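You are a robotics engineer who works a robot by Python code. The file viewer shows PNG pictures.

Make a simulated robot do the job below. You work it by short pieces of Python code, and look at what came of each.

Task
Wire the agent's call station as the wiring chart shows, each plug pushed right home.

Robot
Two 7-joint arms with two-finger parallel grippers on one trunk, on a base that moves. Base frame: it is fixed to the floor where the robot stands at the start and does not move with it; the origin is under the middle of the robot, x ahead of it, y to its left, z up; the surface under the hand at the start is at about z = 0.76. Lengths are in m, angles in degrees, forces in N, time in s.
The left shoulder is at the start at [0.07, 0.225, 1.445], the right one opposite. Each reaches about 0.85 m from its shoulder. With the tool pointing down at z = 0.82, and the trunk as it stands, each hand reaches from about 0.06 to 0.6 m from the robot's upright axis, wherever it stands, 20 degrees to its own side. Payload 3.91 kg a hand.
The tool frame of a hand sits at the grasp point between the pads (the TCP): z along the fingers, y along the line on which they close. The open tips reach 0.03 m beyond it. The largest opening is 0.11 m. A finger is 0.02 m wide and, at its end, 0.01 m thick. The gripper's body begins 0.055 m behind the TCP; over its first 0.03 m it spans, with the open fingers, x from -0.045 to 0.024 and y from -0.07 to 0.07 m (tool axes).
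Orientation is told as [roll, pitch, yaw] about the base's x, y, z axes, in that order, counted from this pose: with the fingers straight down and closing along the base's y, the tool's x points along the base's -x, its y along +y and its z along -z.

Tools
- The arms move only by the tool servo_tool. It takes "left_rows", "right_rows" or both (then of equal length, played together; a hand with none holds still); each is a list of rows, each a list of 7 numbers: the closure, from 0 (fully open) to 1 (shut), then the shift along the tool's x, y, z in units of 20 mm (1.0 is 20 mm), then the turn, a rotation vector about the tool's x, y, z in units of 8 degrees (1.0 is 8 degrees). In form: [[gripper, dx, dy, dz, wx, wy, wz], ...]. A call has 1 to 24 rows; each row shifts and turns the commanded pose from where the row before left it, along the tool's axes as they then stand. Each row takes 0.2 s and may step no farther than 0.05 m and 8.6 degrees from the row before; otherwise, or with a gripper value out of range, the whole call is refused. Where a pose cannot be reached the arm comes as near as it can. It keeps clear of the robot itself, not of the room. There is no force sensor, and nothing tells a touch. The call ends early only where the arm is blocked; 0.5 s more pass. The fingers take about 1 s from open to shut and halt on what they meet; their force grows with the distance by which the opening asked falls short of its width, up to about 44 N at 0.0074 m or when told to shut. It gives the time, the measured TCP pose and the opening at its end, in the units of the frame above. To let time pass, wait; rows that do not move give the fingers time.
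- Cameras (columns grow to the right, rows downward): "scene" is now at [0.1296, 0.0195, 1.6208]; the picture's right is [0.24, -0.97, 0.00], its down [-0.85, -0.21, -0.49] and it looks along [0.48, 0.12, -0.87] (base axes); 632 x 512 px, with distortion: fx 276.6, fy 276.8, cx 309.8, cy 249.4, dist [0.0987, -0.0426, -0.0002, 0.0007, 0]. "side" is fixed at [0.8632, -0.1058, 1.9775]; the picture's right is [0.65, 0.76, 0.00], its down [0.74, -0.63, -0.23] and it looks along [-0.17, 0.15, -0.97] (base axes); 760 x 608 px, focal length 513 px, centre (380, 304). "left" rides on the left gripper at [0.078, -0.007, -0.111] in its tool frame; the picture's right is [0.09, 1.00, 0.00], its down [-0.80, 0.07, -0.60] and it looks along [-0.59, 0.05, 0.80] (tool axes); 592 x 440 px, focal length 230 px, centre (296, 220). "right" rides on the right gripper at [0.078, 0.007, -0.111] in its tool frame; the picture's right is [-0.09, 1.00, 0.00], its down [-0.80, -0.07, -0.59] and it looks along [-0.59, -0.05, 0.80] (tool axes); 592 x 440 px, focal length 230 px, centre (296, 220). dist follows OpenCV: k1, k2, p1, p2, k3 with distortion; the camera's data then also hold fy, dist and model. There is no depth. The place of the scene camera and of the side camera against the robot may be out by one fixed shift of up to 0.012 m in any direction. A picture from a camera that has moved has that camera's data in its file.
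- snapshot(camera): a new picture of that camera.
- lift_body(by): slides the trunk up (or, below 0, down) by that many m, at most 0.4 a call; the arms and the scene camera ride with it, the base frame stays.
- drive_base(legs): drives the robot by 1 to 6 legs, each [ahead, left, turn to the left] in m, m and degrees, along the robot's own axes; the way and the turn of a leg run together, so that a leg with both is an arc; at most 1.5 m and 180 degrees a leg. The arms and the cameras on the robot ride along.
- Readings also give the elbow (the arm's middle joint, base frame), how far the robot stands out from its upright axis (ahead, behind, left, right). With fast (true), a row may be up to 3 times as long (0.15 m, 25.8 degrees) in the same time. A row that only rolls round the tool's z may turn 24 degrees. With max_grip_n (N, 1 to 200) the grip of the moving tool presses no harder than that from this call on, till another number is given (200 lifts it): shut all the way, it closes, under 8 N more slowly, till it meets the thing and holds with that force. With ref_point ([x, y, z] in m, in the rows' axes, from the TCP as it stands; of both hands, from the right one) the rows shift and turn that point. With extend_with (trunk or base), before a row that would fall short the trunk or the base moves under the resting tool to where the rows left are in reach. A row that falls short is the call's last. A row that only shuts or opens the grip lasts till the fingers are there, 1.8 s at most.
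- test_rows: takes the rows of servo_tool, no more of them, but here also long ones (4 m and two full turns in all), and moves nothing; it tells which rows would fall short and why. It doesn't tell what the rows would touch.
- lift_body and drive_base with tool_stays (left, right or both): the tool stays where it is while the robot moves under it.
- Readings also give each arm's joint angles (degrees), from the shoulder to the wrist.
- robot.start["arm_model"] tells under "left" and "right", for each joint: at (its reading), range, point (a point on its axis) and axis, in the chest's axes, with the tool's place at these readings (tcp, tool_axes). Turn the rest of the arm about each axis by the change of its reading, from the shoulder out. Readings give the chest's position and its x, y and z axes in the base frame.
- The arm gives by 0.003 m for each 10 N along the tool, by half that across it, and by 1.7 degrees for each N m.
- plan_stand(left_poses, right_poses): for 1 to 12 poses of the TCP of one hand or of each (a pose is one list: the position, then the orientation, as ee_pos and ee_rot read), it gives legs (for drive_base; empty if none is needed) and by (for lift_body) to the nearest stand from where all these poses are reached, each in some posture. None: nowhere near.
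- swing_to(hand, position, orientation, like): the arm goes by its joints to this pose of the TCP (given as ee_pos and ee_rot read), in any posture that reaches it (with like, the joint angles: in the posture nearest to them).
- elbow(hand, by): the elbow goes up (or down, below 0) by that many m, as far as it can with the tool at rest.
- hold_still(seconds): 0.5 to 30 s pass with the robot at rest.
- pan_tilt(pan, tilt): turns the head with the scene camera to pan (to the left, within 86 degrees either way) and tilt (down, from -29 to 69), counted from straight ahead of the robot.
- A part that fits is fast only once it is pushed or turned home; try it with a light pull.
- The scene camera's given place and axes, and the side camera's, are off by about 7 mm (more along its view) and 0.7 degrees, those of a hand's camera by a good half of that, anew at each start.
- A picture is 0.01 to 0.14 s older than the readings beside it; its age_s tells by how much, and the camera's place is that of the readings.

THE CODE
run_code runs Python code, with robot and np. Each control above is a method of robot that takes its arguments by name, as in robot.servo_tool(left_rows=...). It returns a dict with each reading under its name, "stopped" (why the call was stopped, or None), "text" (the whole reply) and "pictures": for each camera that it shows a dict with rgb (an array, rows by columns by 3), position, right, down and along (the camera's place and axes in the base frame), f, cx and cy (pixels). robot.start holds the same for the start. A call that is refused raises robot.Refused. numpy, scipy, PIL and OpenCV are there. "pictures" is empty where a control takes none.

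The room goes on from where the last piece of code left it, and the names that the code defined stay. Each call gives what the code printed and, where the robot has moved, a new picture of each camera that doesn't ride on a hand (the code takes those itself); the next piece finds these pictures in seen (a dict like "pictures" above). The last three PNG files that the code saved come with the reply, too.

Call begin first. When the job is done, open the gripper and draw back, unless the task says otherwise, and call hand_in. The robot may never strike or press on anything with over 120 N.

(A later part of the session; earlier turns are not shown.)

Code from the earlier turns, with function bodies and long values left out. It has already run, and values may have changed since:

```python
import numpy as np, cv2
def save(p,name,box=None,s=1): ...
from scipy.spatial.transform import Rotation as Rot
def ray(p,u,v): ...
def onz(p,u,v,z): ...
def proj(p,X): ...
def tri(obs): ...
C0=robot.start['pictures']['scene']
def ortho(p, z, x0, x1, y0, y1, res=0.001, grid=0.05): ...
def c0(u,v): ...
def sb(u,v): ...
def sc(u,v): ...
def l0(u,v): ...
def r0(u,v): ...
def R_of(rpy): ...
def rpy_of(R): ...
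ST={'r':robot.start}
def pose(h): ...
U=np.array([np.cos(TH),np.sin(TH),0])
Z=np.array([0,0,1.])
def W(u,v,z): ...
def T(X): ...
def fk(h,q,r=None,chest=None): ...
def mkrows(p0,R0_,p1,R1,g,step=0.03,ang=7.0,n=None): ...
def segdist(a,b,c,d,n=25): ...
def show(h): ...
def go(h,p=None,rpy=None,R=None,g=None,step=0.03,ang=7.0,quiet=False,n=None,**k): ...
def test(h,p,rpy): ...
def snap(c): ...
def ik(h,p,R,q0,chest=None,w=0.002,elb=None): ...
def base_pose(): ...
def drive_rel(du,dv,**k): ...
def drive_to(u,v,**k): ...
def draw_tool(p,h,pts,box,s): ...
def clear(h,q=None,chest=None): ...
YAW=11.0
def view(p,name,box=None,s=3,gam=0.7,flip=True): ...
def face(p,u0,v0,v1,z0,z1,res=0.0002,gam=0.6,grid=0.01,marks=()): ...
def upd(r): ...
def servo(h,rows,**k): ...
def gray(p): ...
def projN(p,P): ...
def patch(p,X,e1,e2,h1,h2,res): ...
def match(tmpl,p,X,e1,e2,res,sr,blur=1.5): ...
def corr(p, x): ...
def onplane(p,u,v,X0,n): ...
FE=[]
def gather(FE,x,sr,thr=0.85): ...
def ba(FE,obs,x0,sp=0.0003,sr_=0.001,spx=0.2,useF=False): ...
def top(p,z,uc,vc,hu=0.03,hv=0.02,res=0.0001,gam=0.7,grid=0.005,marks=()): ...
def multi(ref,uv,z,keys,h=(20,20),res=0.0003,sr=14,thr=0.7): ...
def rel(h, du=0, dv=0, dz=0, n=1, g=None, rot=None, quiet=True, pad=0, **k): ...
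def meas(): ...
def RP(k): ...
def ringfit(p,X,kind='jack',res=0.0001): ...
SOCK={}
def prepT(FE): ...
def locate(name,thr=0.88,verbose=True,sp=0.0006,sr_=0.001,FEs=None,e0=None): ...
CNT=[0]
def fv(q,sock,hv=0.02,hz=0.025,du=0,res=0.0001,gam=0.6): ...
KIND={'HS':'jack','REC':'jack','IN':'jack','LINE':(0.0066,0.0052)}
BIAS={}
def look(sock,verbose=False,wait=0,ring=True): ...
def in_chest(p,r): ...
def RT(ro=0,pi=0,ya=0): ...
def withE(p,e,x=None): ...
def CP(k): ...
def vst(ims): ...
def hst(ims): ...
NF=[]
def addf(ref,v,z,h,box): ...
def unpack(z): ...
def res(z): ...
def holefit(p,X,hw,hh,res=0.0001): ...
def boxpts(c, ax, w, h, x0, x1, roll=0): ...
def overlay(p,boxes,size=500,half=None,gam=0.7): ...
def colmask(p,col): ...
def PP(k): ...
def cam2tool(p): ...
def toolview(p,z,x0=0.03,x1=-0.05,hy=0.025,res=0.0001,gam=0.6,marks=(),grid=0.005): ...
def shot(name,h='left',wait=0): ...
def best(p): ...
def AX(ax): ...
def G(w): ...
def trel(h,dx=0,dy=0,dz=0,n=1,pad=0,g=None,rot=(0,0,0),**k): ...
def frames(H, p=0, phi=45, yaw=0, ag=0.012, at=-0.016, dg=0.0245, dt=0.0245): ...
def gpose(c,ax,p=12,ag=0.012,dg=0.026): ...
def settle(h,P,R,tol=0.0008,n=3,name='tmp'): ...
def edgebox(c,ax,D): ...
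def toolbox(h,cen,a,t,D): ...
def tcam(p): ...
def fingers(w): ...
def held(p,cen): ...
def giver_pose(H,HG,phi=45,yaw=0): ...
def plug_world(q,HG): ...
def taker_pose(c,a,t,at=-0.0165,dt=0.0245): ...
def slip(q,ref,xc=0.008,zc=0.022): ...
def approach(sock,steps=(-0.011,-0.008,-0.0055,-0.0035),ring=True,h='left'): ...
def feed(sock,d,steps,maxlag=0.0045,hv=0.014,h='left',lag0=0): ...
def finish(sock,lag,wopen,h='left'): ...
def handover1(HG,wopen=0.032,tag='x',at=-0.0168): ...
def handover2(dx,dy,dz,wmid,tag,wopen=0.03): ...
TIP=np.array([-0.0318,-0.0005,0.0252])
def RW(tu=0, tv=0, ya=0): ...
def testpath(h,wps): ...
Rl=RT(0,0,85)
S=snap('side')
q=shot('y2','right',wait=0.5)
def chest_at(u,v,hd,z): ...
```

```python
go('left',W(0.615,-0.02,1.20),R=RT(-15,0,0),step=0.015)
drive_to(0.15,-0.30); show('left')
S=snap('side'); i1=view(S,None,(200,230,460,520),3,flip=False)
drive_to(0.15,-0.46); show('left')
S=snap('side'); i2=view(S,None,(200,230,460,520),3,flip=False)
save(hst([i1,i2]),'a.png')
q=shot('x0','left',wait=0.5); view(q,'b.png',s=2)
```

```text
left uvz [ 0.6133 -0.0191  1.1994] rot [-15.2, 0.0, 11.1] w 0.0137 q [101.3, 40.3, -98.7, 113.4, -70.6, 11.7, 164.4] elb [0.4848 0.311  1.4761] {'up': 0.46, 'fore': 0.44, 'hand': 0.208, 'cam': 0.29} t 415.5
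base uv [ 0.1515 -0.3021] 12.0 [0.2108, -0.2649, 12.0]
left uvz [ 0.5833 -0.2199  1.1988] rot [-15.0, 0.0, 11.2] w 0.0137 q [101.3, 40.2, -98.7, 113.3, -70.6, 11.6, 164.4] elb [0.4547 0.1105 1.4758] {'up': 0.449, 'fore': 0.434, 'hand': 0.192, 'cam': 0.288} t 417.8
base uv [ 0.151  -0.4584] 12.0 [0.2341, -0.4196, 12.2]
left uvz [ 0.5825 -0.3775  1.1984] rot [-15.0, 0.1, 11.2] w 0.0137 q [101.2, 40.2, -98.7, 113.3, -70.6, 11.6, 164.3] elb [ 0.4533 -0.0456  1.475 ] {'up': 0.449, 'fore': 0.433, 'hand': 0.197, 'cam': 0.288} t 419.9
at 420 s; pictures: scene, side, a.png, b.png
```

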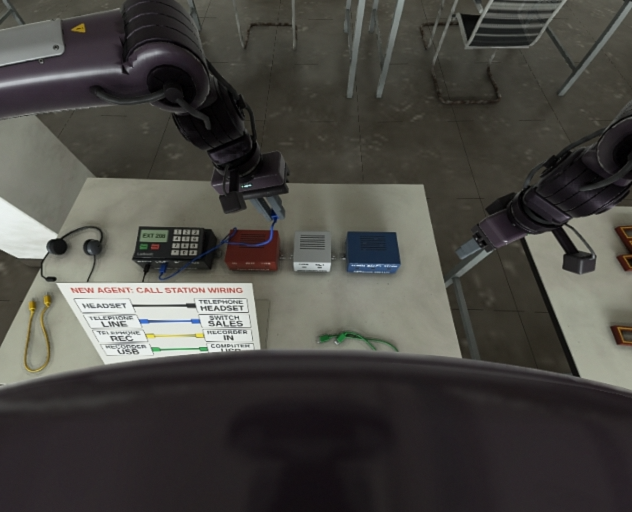

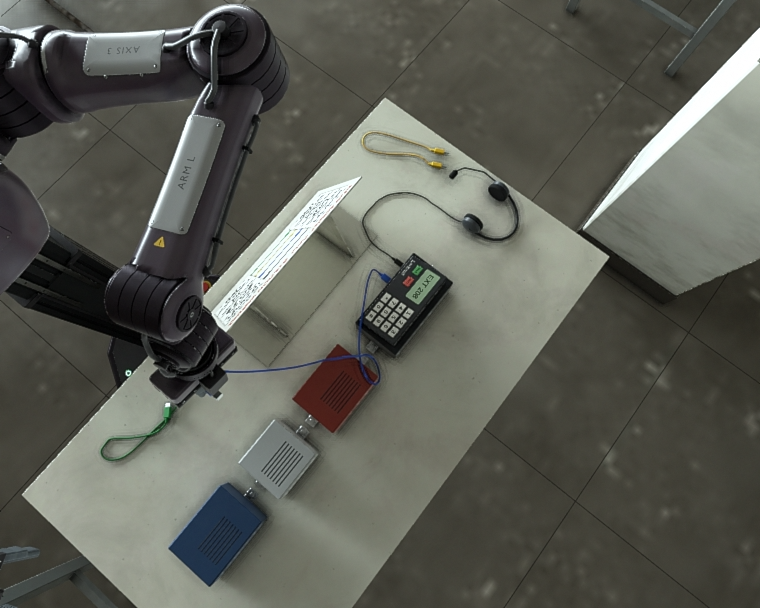

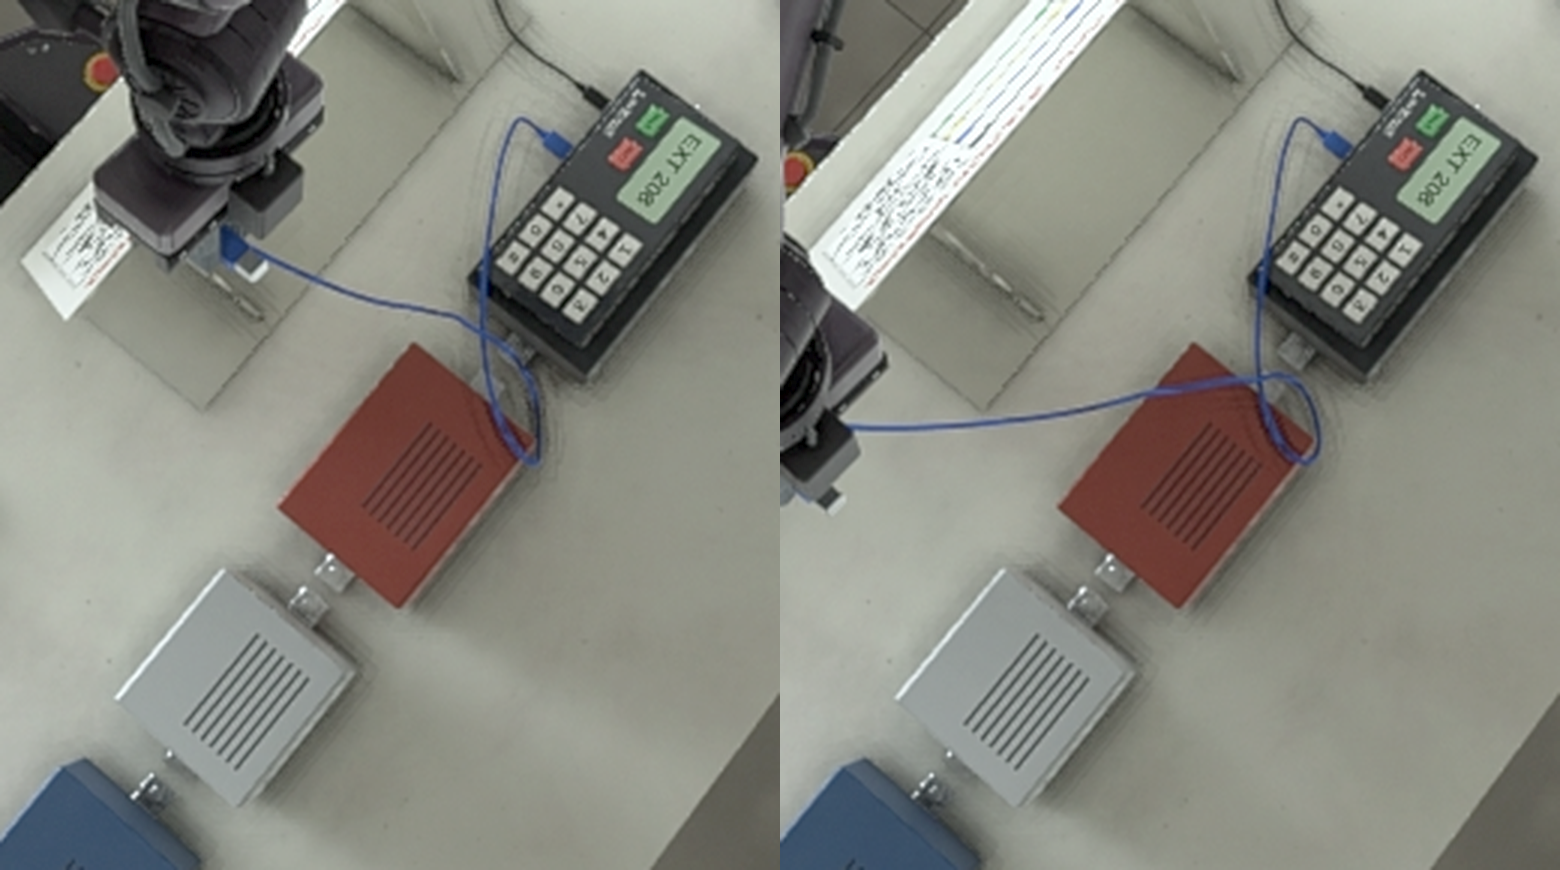

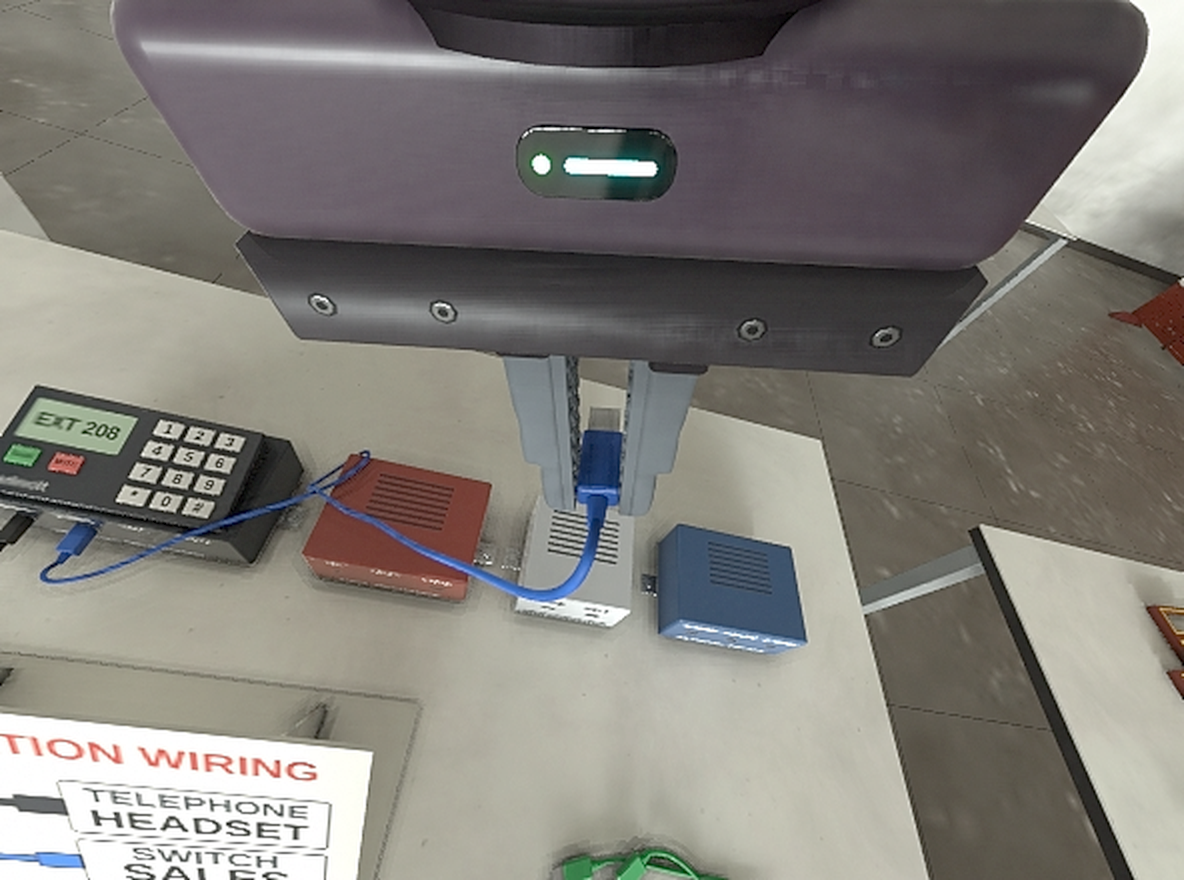

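```python
show('left');show('right')
r=robot.snapshot(camera='side'); 
p=r['pictures']['side']
from PIL import Image
Image.fromarray(p['rgb']).resize((1520,1216),Image.LANCZOS).save('side_now.png')
```

```text
left uvz [ 0.5825 -0.3744  1.1987] rot [-15.3, 0.1, 11.3] w 0.0137 q [101.2, 40.3, -98.7, 113.3, -70.5, 11.6, 164.3] elb [ 0.452  -0.0472  1.4754] {'up': 0.448, 'fore': 0.433, 'hand': 0.198, 'cam': 0.288} t 420.4
right uvz [ 0.5472 -0.7769  1.1487] rot [-3.3, -7.5, 36.4] w 0.0698 q [76.0, 80.9, -78.9, 124.8, -83.0, -9.1, 108.9] elb [ 0.2987 -0.9723  1.4193] {'up': 0.6, 'fore': 0.6, 'hand': 0.469, 'cam': 0.542} t 420.4
at 420 s; pictures: side_now.png
```

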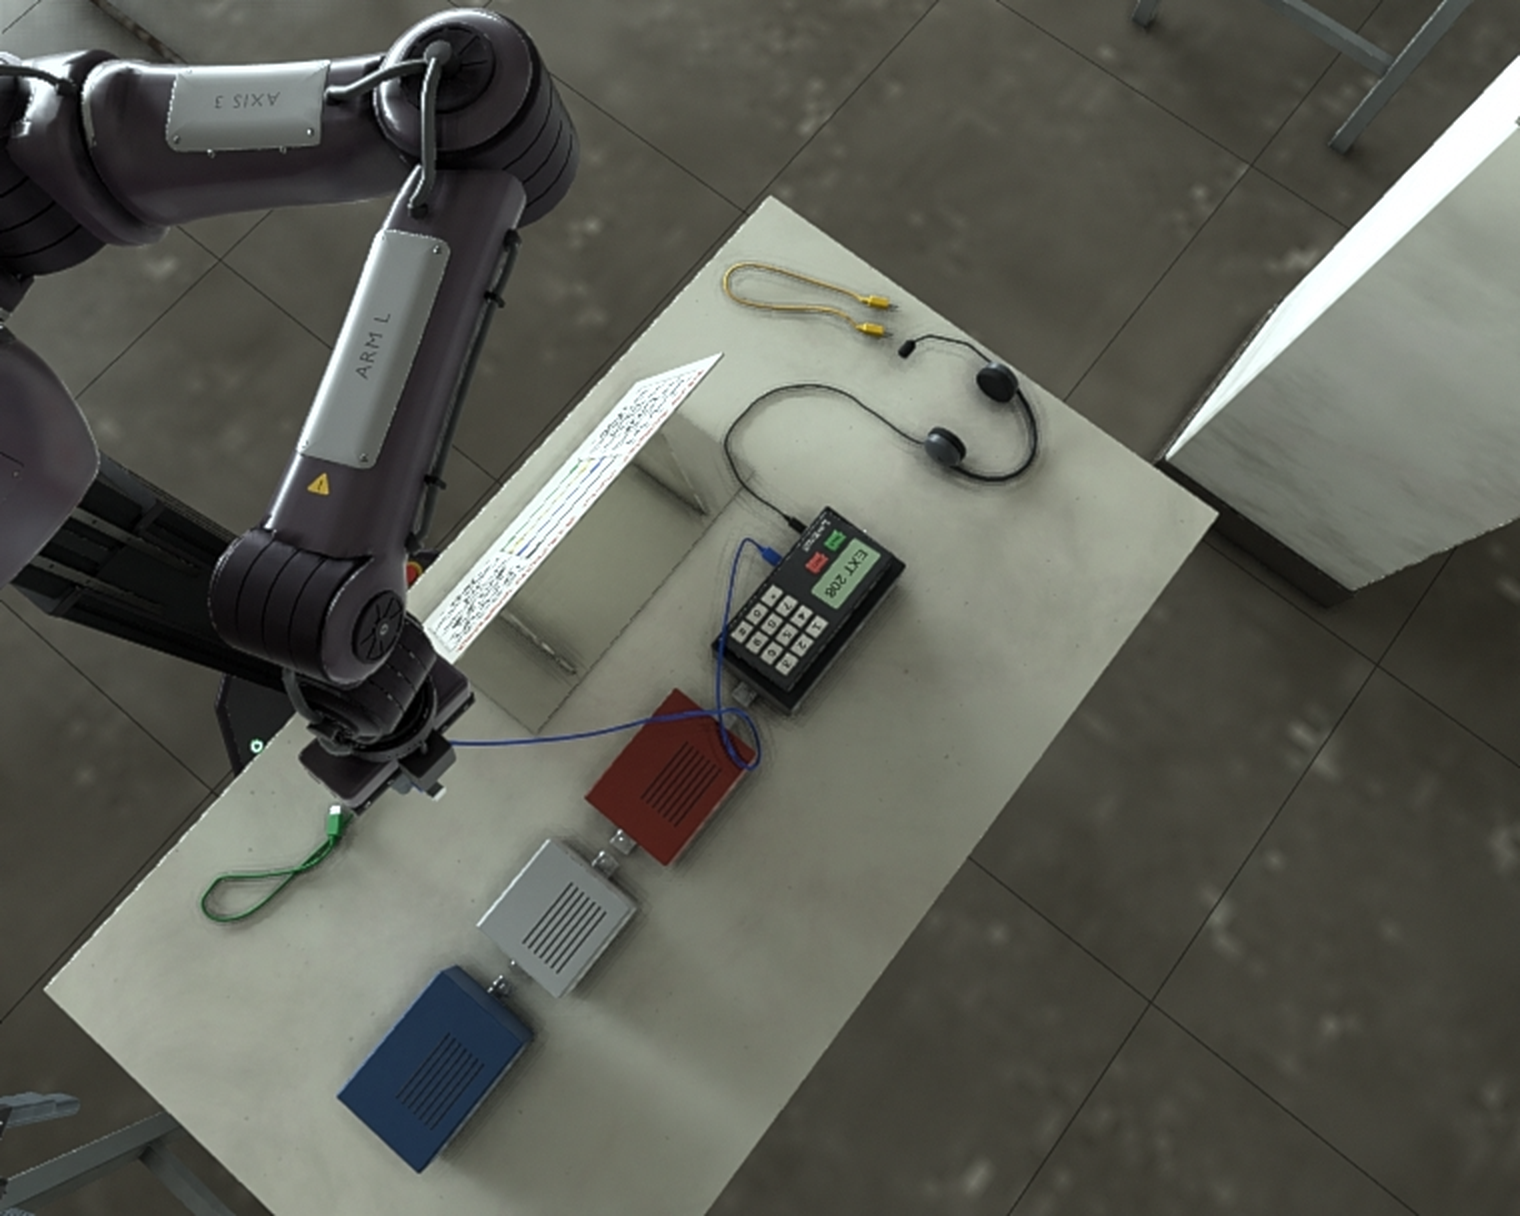

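```python
print(KIND,BIAS,{k:T(v).round(4) for k,v in SOCK.items()})
print([ (i,T(f['X']).round(4)) for i,f in enumerate(NF)])
print([ (i,T(f['X']).round(4)) for i,f in enumerate(FE)])
print(ST['r']['text'])
```

```text
{'HS': 'jack', 'REC': 'jack', 'IN': 'jack', 'LINE': (0.0066, 0.0052)} {'HS': array([-0.    ,  0.0002, -0.    ])} {'HS': array([0.6447, 0.0694, 0.7954]), 'LINE': array([0.6447, 0.0195, 0.7952]), 'REC': array([ 0.6447, -0.0807,  0.7948]), 'IN': array([ 0.6443, -0.2058,  0.7948]), 'OUT': array([ 0.6443, -0.2559,  0.7948]), 'RUSB': array([ 0.6448, -0.3048,  0.7948]), 'CUSB': array([ 0.6446, -0.4245,  0.7946]), 'SALES': array([ 0.6439, -0.6448,  0.7946])}
[(0, array([ 0.645 , -0.2547,  0.7951])), (1, array([ 0.6448, -0.3048,  0.7954])), (2, array([ 0.645 , -0.2546,  0.8152])), (3, array([ 0.6448, -0.3049,  0.8154])), (4, array([ 0.645 , -0.2486,  0.7689])), (5, array([ 0.6449, -0.2708,  0.7691])), (6, array([ 0.6448, -0.2959,  0.7692])), (7, array([ 0.6451, -0.2039,  0.7956])), (8, array([ 0.6451, -0.2039,  0.8159])), (9, array([ 0.6451, -0.215 ,  0.7696])), (10, array([ 0.6446, -0.4247,  0.7953])), (11, array([ 0.6444, -0.4748,  0.7954])), (12, array([ 0.6446, -0.4248,  0.8152])), (13, array([ 0.6444, -0.4749,  0.8154])), (14, array([ 0.6446, -0.4118,  0.7686])), (15, array([ 0.6445, -0.4399,  0.7687])), (16, array([ 0.6445, -0.4609,  0.7687])), (17, array([ 0.6444, -0.4809,  0.7688])), (18, array([ 0.644 , -0.5948,  0.7948])), (19, array([ 0.6439, -0.6447,  0.7952])), (20, array([ 0.6437, -0.6943,  0.7954])), (21, array([ 0.6441, -0.5837,  0.8152])), (22, array([ 0.644 , -0.6057,  0.8153])), (23, array([ 0.6439, -0.6347,  0.8154])), (24, array([ 0.6438, -0.6555,  0.8156])), (25, array([ 0.6437, -0.6834,  0.8157])), (26, array([ 0.6436, -0.7032,  0.8158])),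 (27, array([ 0.644 , -0.5977,  0.7689])), (28, array([ 0.6439, -0.6197,  0.769 ])), (29, array([ 0.6439, -0.6446,  0.7691])), (30, array([ 0.6438, -0.6695,  0.7693])), (31, array([ 0.6437, -0.6914,  0.7695]))]
[(0, array([ 0.6676, -0.0806,  0.8419])), (1, array([ 0.6668, -0.0542,  0.8415])), (2, array([ 0.666 , -0.0275,  0.8413])), (3, array([ 0.6864, -0.0814,  0.847 ])), (4, array([ 0.6865, -0.0549,  0.8469])), (5, array([ 0.6859, -0.028 ,  0.8465])), (6, array([ 0.7071, -0.0814,  0.8526])), (7, array([ 0.7067, -0.0547,  0.8524])), (8, array([ 0.7065, -0.0276,  0.8521])), (9, array([ 0.7284, -0.082 ,  0.8584])), (10, array([ 0.7285, -0.0553,  0.8582])), (11, array([ 0.7285, -0.0281,  0.8581])), (12, array([0.6834, 0.0351, 0.8457])), (13, array([0.6829, 0.069 , 0.8457])), (14, array([0.7172, 0.0246, 0.8528])), (15, array([0.7161, 0.0631, 0.8524])), (16, array([0.6625, 0.0459, 0.8383])), (17, array([0.662 , 0.0709, 0.838 ])), (18, array([0.6449, 0.0672, 0.7962])), (19, array([0.6448, 0.0187, 0.7949])), (20, array([ 0.6447, -0.0313,  0.7952])), (21, array([ 0.6446, -0.0804,  0.7956])), (22, array([0.6453, 0.0478, 0.7683])), (23, array([0.645 , 0.0228, 0.7685])), (24, array([ 0.6451, -0.0073,  0.7683])), (25, array([ 0.6451, -0.0332,  0.7689])), (26, array([ 0.6449, -0.0583,  0.7689])), (27, array([ 0.6449, -0.0804,  0.8131])), (28, array([ 0.645 , -0.0313,  0.8132])), (29, array([ 0.6443, -0.2056,  0.7949])), (30, array([ 0.6441, -0.2562,  0.7951])), (31, array([ 0.6448, -0.2195,  0.7681])), (32, array([ 0.6448, -0.2524,  0.7682])), (33, array([ 0.6449, -0.2794,  0.768 ])), (34, array([0.6448, 0.055 , 0.7683])), (35, array([0.6448, 0.006 , 0.7683])), (36, array([ 0.6448, -0.047 ,  0.7683])), (37, array([ 0.6448, -0.067 ,  0.7683])), (38, array([ 0.6448, -0.2056,  0.813 ])),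 (39, array([ 0.6448, -0.2562,  0.813 ])), (40, array([ 0.6448, -0.238 ,  0.768 ])), (41, array([ 0.6448, -0.295 ,  0.768 ])), (42, array([ 0.6448, -0.307 ,  0.795 ])), (43, array([ 0.6448, -0.307 ,  0.812 ])), (44, array([0.6448, 0.067 , 0.8125])), (45, array([0.6448, 0.0187, 0.8115]))]
time_s: 420.4
left_ee_pos: [0.6432, -0.2564, 1.1987]
left_ee_rot: [-15.3, 0.1, 11.3]
left_gripper_width: 0.0137
left_joint angles: [101.2, 40.3, -98.7, 113.3, -70.5, 11.6, 164.3]
left_elbow: [0.4527, 0.0399, 1.4754]
right_ee_pos: [0.6854, -0.6582, 1.1487]
right_ee_rot: [-3.3, -7.5, 36.4]
right_gripper_width: 0.0698
right_joint angles: [76.0, 80.9, -78.9, 124.8, -83.0, -9.1, 108.9]
right_elbow: [0.4787, -0.8974, 1.4193]
trunk travel left (down, up): [-0.927, 0.013]
robot x, y, heading: [0.2341, -0.4195, 12.3]
stands out: [0.479, 0.265, 0.47, 0.588]
chest position: [0.241, -0.4187, 1.4315]
chest axes: [[0.9779, 0.2089, -0.0035], [-0.2089, 0.9779, 0.0008], [0.0036, -0.0001, 1.0]]
head pan, tilt: [0.1, 62.0]
at 420 s; pictures: none, as the robot has not moved
```

```python
def sidepic(name='s.png',box=(150,130,520,590),s=3):
    p=snap('side'); save(p,name,box=box,s=s); return p
go('left',W(0.54,-0.40,1.23),R=RT(-10,0,5),step=0.015)
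def drive_pose(u,v,hrel,**k):
    b,hd=base_pose(); d=(W(u,v,0)[:2]-b); c,s=np.cos(hd),np.sin(hd)
    dx,dy=c*d[0]+s*d[1],-s*d[0]+c*d[1]; th=np.radians(YAW+hrel)-hd
    # leg is an arc: solve the twist that ends at (dx,dy)
    if abs(th)>1e-3:
        M=np.array([[np.sin(th),-(1-np.cos(th))],[1-np.cos(th),np.sin(th)]])/th; dx,dy=np.linalg.solve(M,[dx,dy])
    r=upd(robot.drive_base(legs=[[float(dx),float(dy),float(np.degrees(th))]],**k))
    b,hd=base_pose(); print('base uv',T([b[0],b[1],0])[:2],(np.degrees(hd)-YAW).round(1)); return r
drive_pose(0.17,-0.49,-9)
show('left');show('right')
sidepic()
```

```text
!! left hand out of reach, approached as far as the arm can: row 3 (row 3: joint 5, 7 at its end (1 is at the shoulder); short by 0.007 m and 1.0 degrees)
Traceback (most recent call last):
  File "code82", line 3, in <module>
    go('left',W(0.54,-0.40,1.23),R=RT(-10,0,5),step=0.015)
    ~~^^^^^^^^^^^^^^^^^^^^^^^^^^^^^^^^^^^^^^^^^^^^^^^^^^^^
  File "code5", line 25, in go
    r=servo(h,mkrows(p0,R0_,p1,R1,GR[h],step,ang,n),**k)
  File "code14", line 12, in servo
    if r.get('stopped') or r.get('short'): raise RuntimeError('move fell short: '+str(r.get('stopped')))
                                           ^^^^^^^^^^^^^^^^^^^^^^^^^^^^^^^^^^^^^^^^^^^^^^^^^^^^^^^^^^^^^
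RuntimeError: move fell short: None
at 422 s; pictures: scene, side
```

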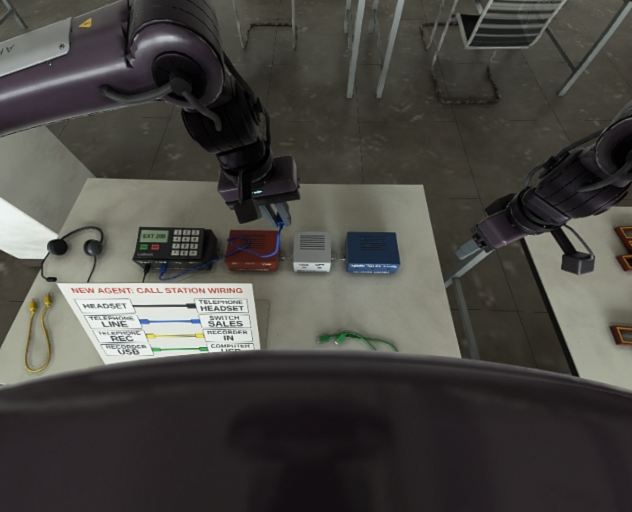

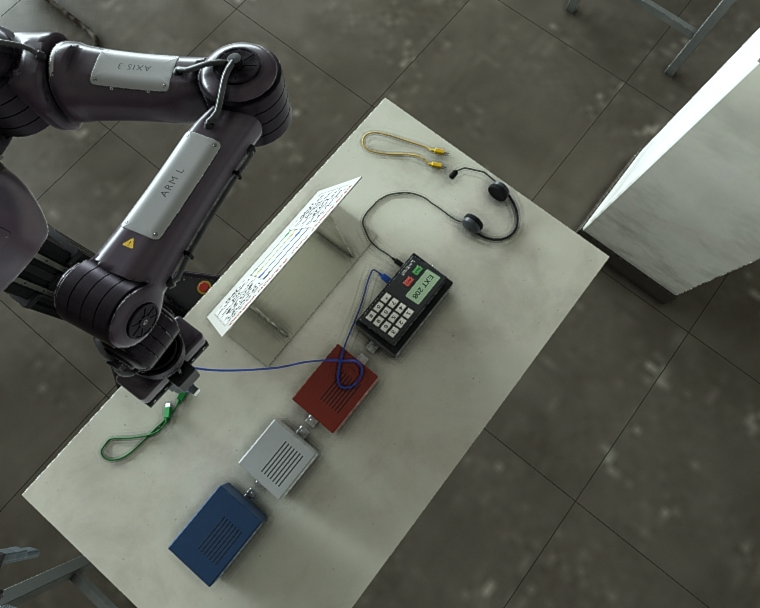

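```python
def drive_pose(u,v,hrel,**k):
    b,hd=base_pose(); d=(W(u,v,0)[:2]-b); c,s=np.cos(hd),np.sin(hd)
    dx,dy=c*d[0]+s*d[1],-s*d[0]+c*d[1]; th=np.radians(YAW+hrel)-hd
    if abs(th)>1e-3:
        M=np.array([[np.sin(th),-(1-np.cos(th))],[1-np.cos(th),np.sin(th)]])/th; dx,dy=np.linalg.solve(M,[dx,dy])
    r=upd(robot.drive_base(legs=[[float(dx),float(dy),float(np.degrees(th))]],**k))
    b,hd=base_pose(); print('base uv',T([b[0],b[1],0])[:2],(np.degrees(hd)-YAW).round(1)); return r
show('left')
drive_pose(0.12,-0.49,-9)
show('left');show('right')
_=sidepic()
```

```text
left uvz [ 0.5551 -0.3905  1.2191] rot [-12.0, -0.1, 13.8] w 0.0137 q [92.0, 36.7, -83.1, 116.4, -84.6, 6.6, 172.6] elb [ 0.4658 -0.0617  1.4445] {'up': 0.419, 'fore': 0.419, 'hand': 0.211, 'cam': 0.315} t 421.6
base uv [ 0.1164 -0.4927] -9.1
left uvz [ 0.5257 -0.4993  1.2187] rot [-11.8, -0.1, 3.5] w 0.0137 q [92.0, 36.7, -83.2, 116.3, -84.5, 6.5, 172.5] elb [ 0.4977 -0.1592  1.4454] {'up': 0.419, 'fore': 0.419, 'hand': 0.259, 'cam': 0.343} t 423.9
right uvz [ 0.4498 -0.8788  1.1488] rot [-3.2, -7.5, 26.0] w 0.0698 q [74.3, 80.9, -77.5, 124.5, -82.9, -9.4, 108.7] elb [ 0.1695 -1.0229  1.4209] {'up': 0.665, 'fore': 0.68, 'hand': 0.566, 'cam': 0.634} t 423.9
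at 425 s; pictures: scene, side, s.png
```

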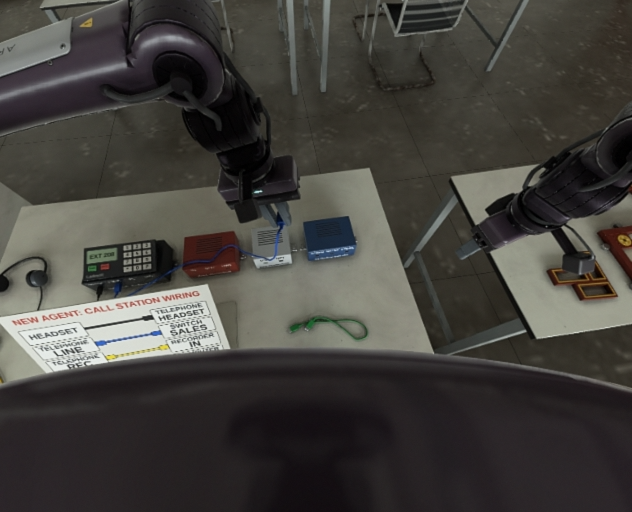

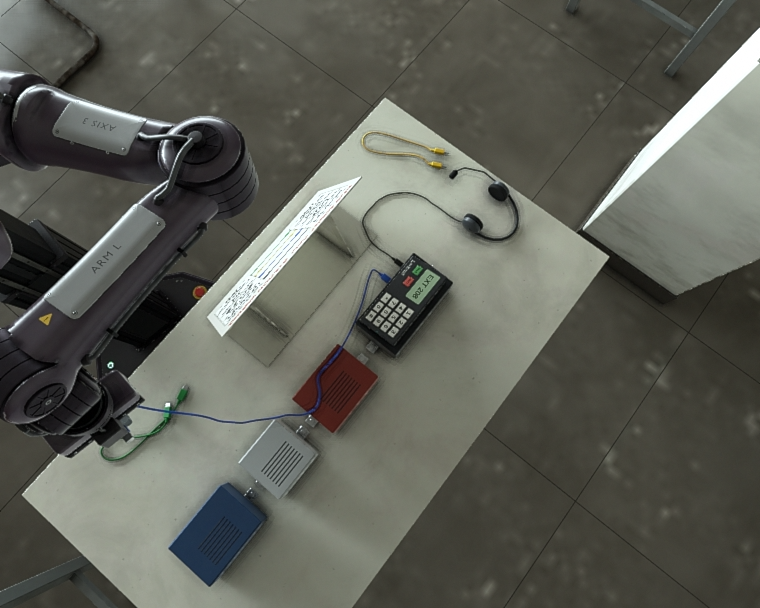

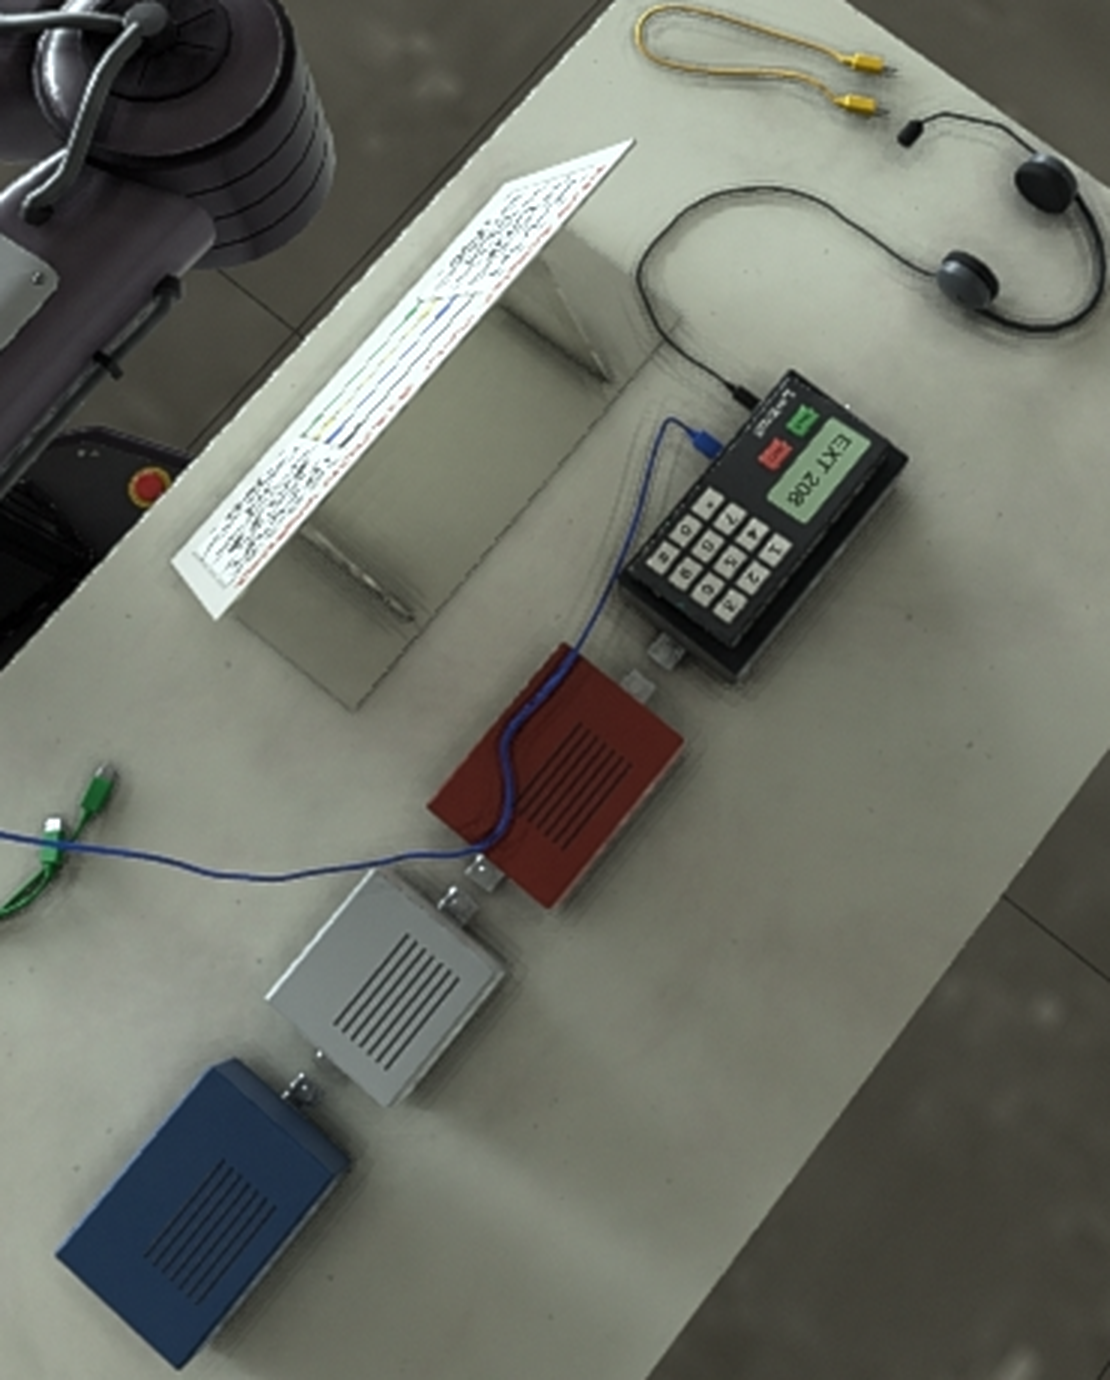

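```python
drive_pose(0.11,-0.56,-20)
show('left');show('right')
_=sidepic()
```

```text
base uv [ 0.1113 -0.5613] -19.9
left uvz [ 0.5115 -0.6438  1.2185] rot [-11.8, 0.0, -7.1] w 0.0137 q [92.0, 36.6, -83.1, 116.5, -84.5, 6.5, 172.7] elb [ 0.5451 -0.3     1.4446] {'up': 0.417, 'fore': 0.423, 'hand': 0.37, 'cam': 0.412} t 426.4
right uvz [ 0.3642 -1.0018  1.1478] rot [-3.1, -7.3, 15.1] w 0.0698 q [74.3, 81.1, -77.5, 124.7, -82.8, -9.4, 108.7] elb [ 0.0634 -1.0884  1.4199] {'up': 0.735, 'fore': 0.792, 'hand': 0.697, 'cam': 0.751} t 426.4
at 427 s; pictures: scene, side, s.png
```

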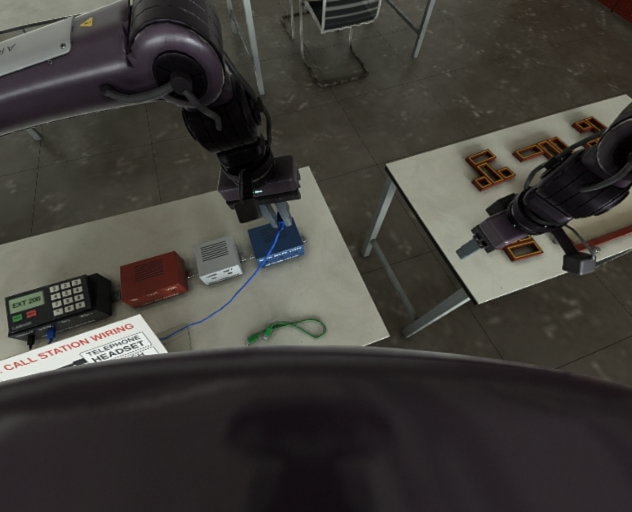

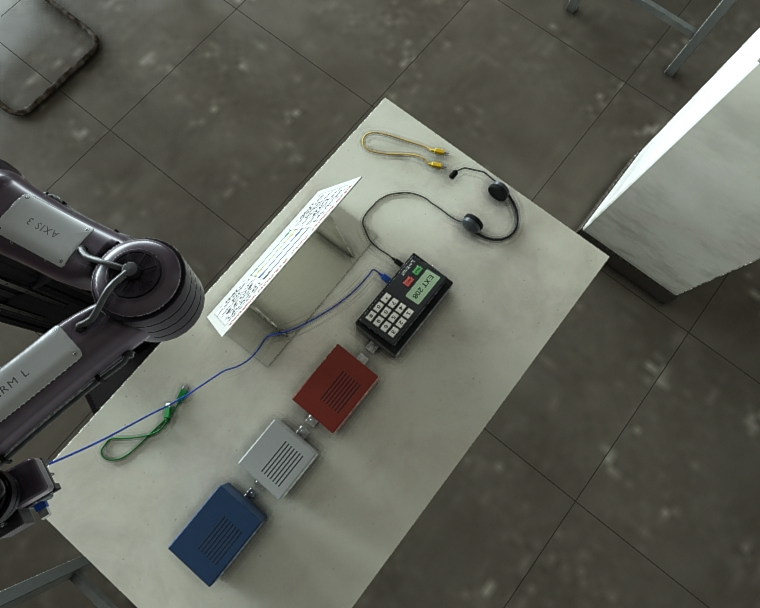

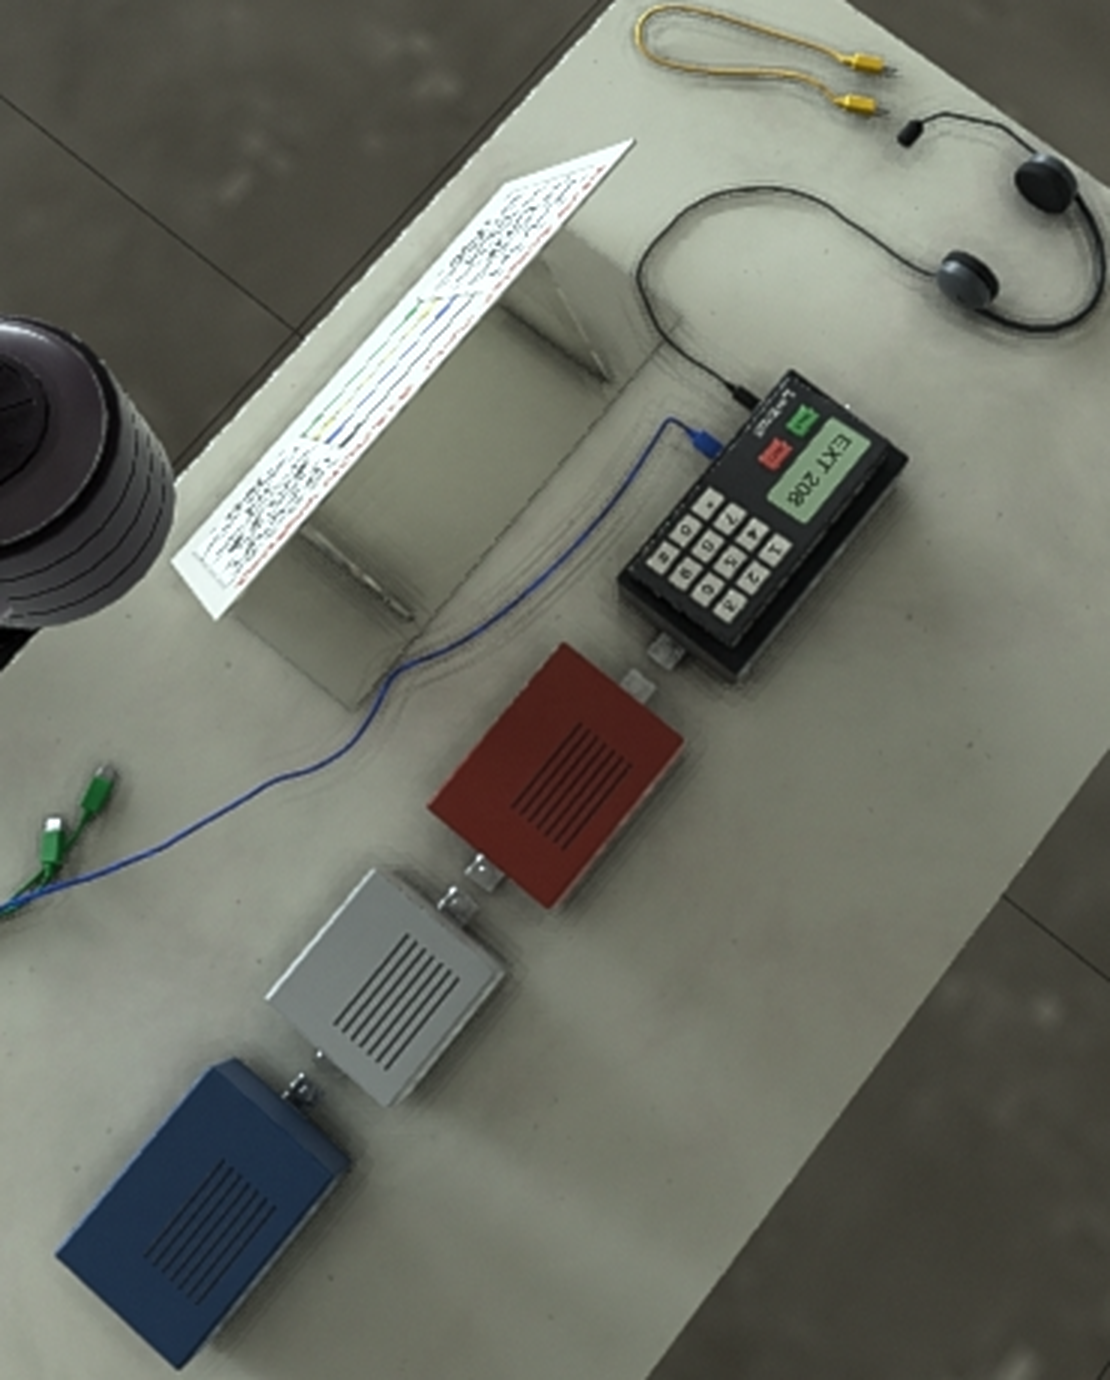

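```python
q0=ST['r']['left_joint angles']
tgt=SOCK['SALES']-RT()@TIP
for b in [(0.11,-0.56),(0.19,-0.53),(0.19,-0.57),(0.17,-0.58)]:
    ch=chest_at(b[0],b[1],-20,1.435); q=q0
    for p,R in [(W(0.54,-0.68,1.1),RT(-8,0,-15)),(W(0.56,-0.72,0.98),RT(0,0,-10)),(W(0.57,-0.70,0.88),RT(0,0,-5)),(tgt-0.014*U,RT()),(tgt+0.015*U,RT())]:
        q,e,a=ik('left',p,R,q,chest=ch); print(b,T(p).round(3),q.round(0),round(e,4),round(a,2))
```

```text
(0.11, -0.56) [ 0.54 -0.68  1.1 ] [ 83.  26. -95.  98. -75.  -6. 166.] 0.0 0.0
(0.11, -0.56) [ 0.56 -0.72  0.98] [  74.    7. -104.   68.  -69.   -9.  162.] 0.0 0.0
(0.11, -0.56) [ 0.57 -0.7   0.88] [  64.    3. -110.   51.  -58.   -8.  156.] 0.0 0.0
(0.11, -0.56) [ 0.598 -0.644  0.82 ] [  58.    4. -113.   40.  -50.   -4.  151.] 0.0 0.0
(0.11, -0.56) [ 0.627 -0.644  0.82 ] [  57.   -1. -115.   26.  -50.    4.  147.] 0.0 0.0
(0.19, -0.53) [ 0.54 -0.68  1.1 ] [ 70.  20. -83. 103. -84. -16. 172.] 0.006 2.99
(0.19, -0.53) [ 0.56 -0.72  0.98] [ 65.   3. -94.  73. -77. -22. 168.] 0.0 0.0
(0.19, -0.53) [ 0.57 -0.7   0.88] [  57.    1. -101.   59.  -62.  -22.  160.] 0.0 0.0
(0.19, -0.53) [ 0.598 -0.644  0.82 ] [  52.    6. -104.   53.  -53.  -19.  155.] 0.0 0.0
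(0.19, -0.53) [ 0.627 -0.644  0.82 ] [  53.    4. -104.   46.  -53.  -15.  151.] 0.0 0.0
(0.19, -0.57) [ 0.54 -0.68  1.1 ] [ 69.  28. -82. 110. -84. -16. 172.] 0.0057 2.92
(0.19, -0.57) [ 0.56 -0.72  0.98] [ 63.  11. -93.  82. -78. -24. 169.] 0.0 0.0
(0.19, -0.57) [ 0.57 -0.7   0.88] [  56.   10. -100.   69.  -62.  -25.  161.] 0.0 0.0
(0.19, -0.57) [ 0.598 -0.644  0.82 ] [  52.   14. -103.   62.  -52.  -22.  154.] 0.0 0.0
(0.19, -0.57) [ 0.627 -0.644  0.82 ] [  53.   13. -103.   56.  -52.  -18.  151.] 0.0 0.0
(0.17, -0.58) [ 0.54 -0.68  1.1 ] [ 71.  29. -84. 110. -84. -15. 172.] 0.0016 0.83
(0.17, -0.58) [ 0.56 -0.72  0.98] [ 65.  13. -94.  82. -76. -22. 167.] 0.0 0.0
(0.17, -0.58) [ 0.57 -0.7   0.88] [  57.   11. -101.   68.  -61.  -23.  159.] 0.0 0.0
(0.17, -0.58) [ 0.598 -0.644  0.82 ] [  53.   15. -104.   60.  -52.  -19.  152.] 0.0 0.0
(0.17, -0.58) [ 0.627 -0.644  0.82 ] [  54.   13. -103.   53.  -52.  -15.  149.] 0.0 0.0
at 427 s; pictures: none, as the robot has not moved
```

```python
go('left',W(0.54,-0.68,1.1),R=RT(-8,0,-15),step=0.02)
go('left',W(0.56,-0.72,0.98),R=RT(0,0,-10),step=0.02)
drive_pose(0.15,-0.57,-20)
go('left',W(0.585,-0.72,0.88),R=RT(0,0,-5),step=0.015)
_=sidepic(box=(20,250,420,608))
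```

```text
left uvz [ 0.5424 -0.6792  1.1006] rot [-8.3, -0.1, -4.0] w 0.0137 q [89.6, 25.2, -102.7, 100.3, -69.2, -1.5, 169.4] elb [ 0.557  -0.3605  1.4275] {'up': 0.402, 'fore': 0.401, 'hand': 0.359, 'cam': 0.365} t 432.9
left uvz [ 0.5591 -0.718   0.9789] rot [0.3, 0.2, 1.1] w 0.0137 q [76.6, 6.4, -107.9, 70.8, -67.6, -6.4, 165.1] elb [ 0.534  -0.4536  1.3558] {'up': 0.356, 'fore': 0.356, 'hand': 0.394, 'cam': 0.382} t 435.1
base uv [ 0.1535 -0.5723] -20.0
left uvz [ 0.5809 -0.7212  0.8822] rot [-0.1, -0.6, 5.9] w 0.0137 q [61.8, 4.2, -105.3, 57.9, -60.0, -15.5, 158.4] elb [ 0.5394 -0.4675  1.2883] {'up': 0.3, 'fore': 0.3, 'hand': 0.399, 'cam': 0.385} t 439.4
at 439 s; pictures: scene, side, s.png
```

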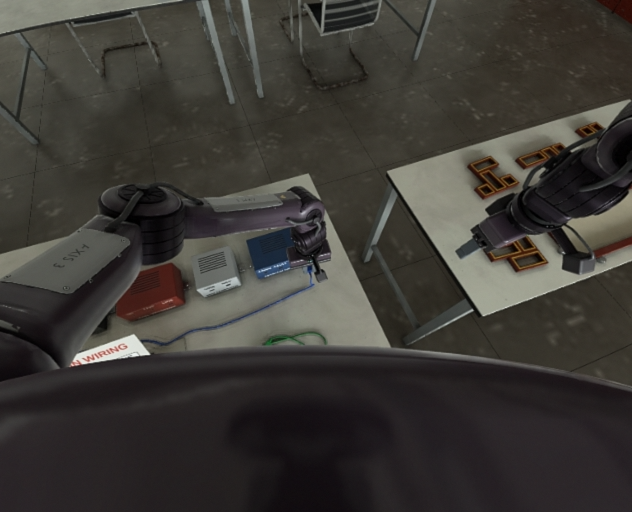

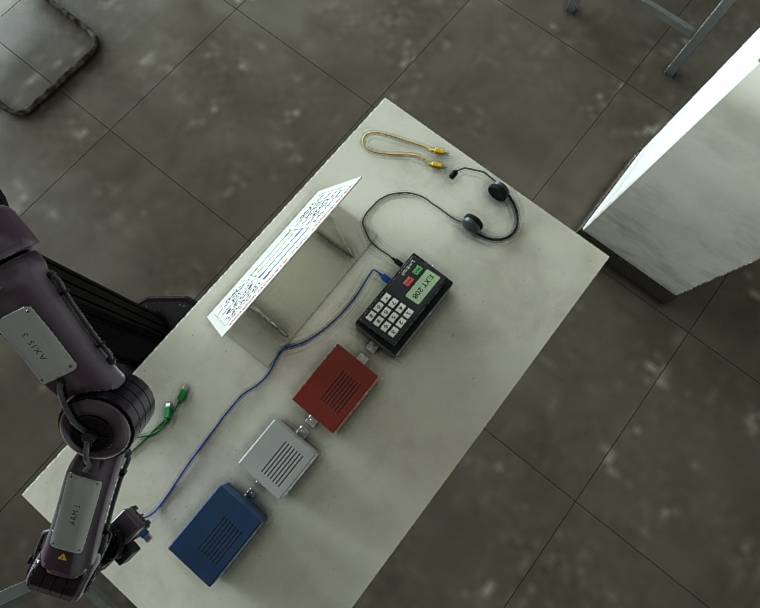

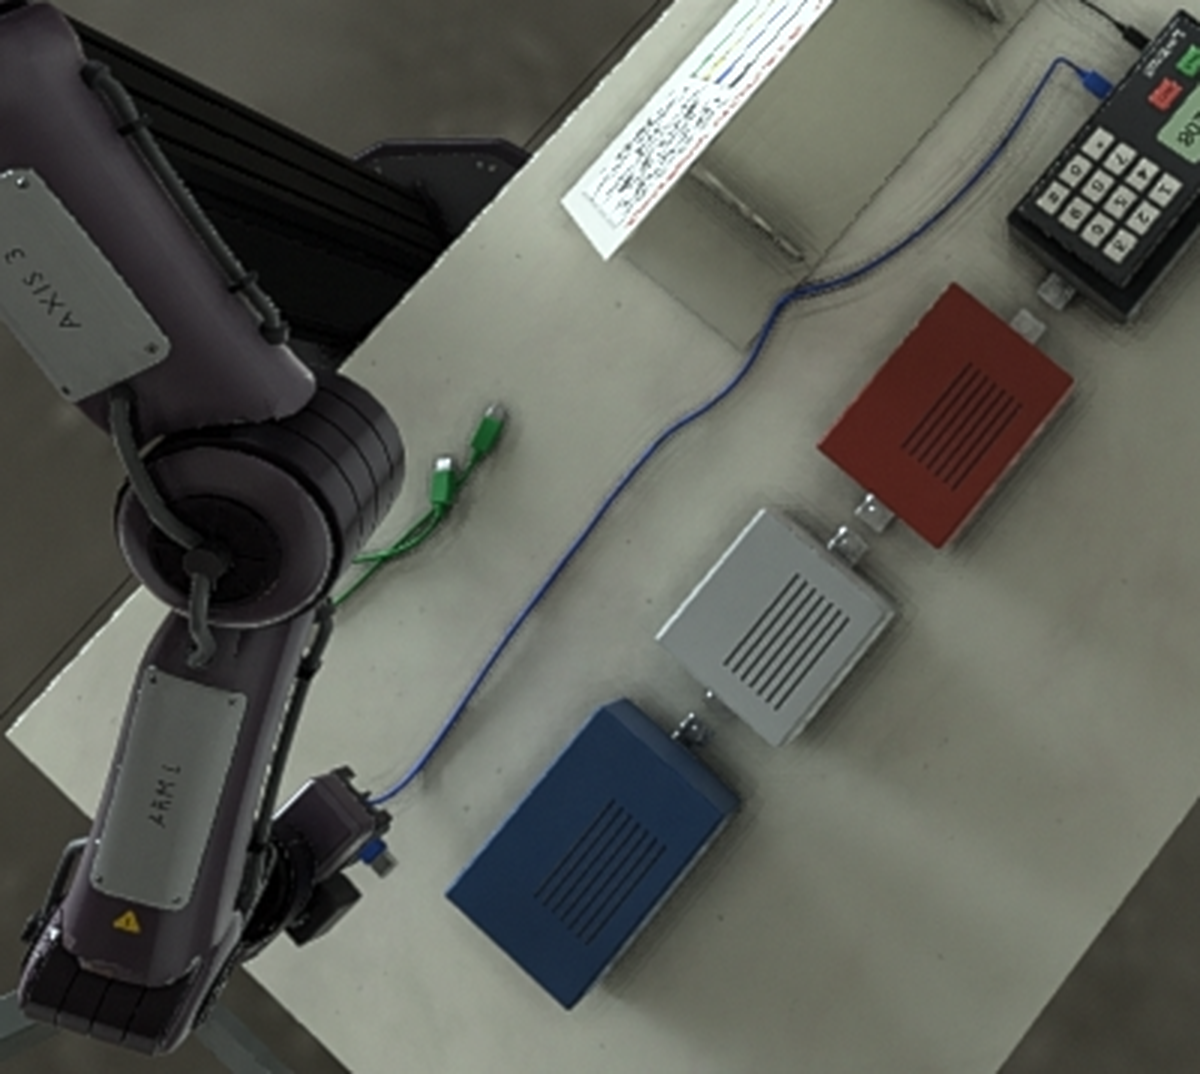

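```python
CUR={'h':'left','map':NF}
def look(sock,verbose=False,wait=0,ring=True):
    h=CUR['h']
    CNT[0]+=1; nm='k%d'%CNT[0]; shot(nm,h,wait=wait); q=locate(nm,verbose=verbose,FEs=CUR['map'],sp=CUR.get('sp',0.0006),e0=CUR.get('e0'))
    P,R=cam2tool(q); tip=P+R@TIP; d0=T(tip-SOCK[sock]); s=0; b=BIAS.get(sock,np.zeros(3))
    if ring and d0[0]<-0.0025 and sock in KIND:
        X,s=ringfit(q,SOCK[sock],KIND[sock])
        if s>0.75: b=T(X-SOCK[sock]); BIAS[sock]=b
    d=d0-b
    print(nm,'tip-socket mm',(d*1000).round(2),'bias',(b*1000).round(2)[1:],'s %.2f'%s,'rpy',(rpy_of(Rot.from_euler('z',-YAW,degrees=True).as_matrix()@R)).round(2),'w',ST['r'][h+'_gripper_width'],'ee',(T(pose(h)[0])*1000).round(1))
    return d,q
tgt=SOCK['SALES']-RT()@TIP
go('left',tgt-0.03*U+0.02*Z,R=RT(),step=0.015)
go('left',tgt-0.025*U,R=RT(),step=0.01)
CUR['sp']=0.002
d,q=look('SALES',verbose=True,wait=0.5,ring=False)
view(q,'a.png',s=2.5)
save(fv(q,'SALES',hv=0.07,hz=0.035,res=0.0001),'b.png')
save(toolview(q,0.0252-0.004,hy=0.02),'c.png',s=1.2)
```

```text
left uvz [ 0.5839 -0.6427  0.8404] rot [0.3, 0.2, 10.8] w 0.0137 q [56.0, 15.8, -103.5, 63.8, -54.8, -19.3, 155.6] elb [ 0.541  -0.4024  1.2678] {'up': 0.252, 'fore': 0.244, 'hand': 0.324, 'cam': 0.321} t 441.1
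left uvz [ 0.5864 -0.6434  0.8187] rot [-0.4, 0.0, 11.3] w 0.0137 q [53.9, 13.8, -103.9, 58.3, -51.8, -18.2, 152.9] elb [ 0.5307 -0.4115  1.2534] {'up': 0.244, 'fore': 0.236, 'hand': 0.322, 'cam': 0.327} t 442.1
  feats [10, 11, 12, 13, 15, 16, 17, 31] rms 0.11 e mm [ 1.63 -0.37  0.4   0.63 -0.3   0.12] sd [0.13 0.11 0.16]
k45 tip-socket mm [-25.25   2.14  -0.54] bias [0. 0.] s 0.00 rpy [-0.33  0.02  0.29] w 0.0137 ee [ 586.5 -643.5  818.9]
at 443 s; pictures: scene, side, a.png, b.png, c.png
```

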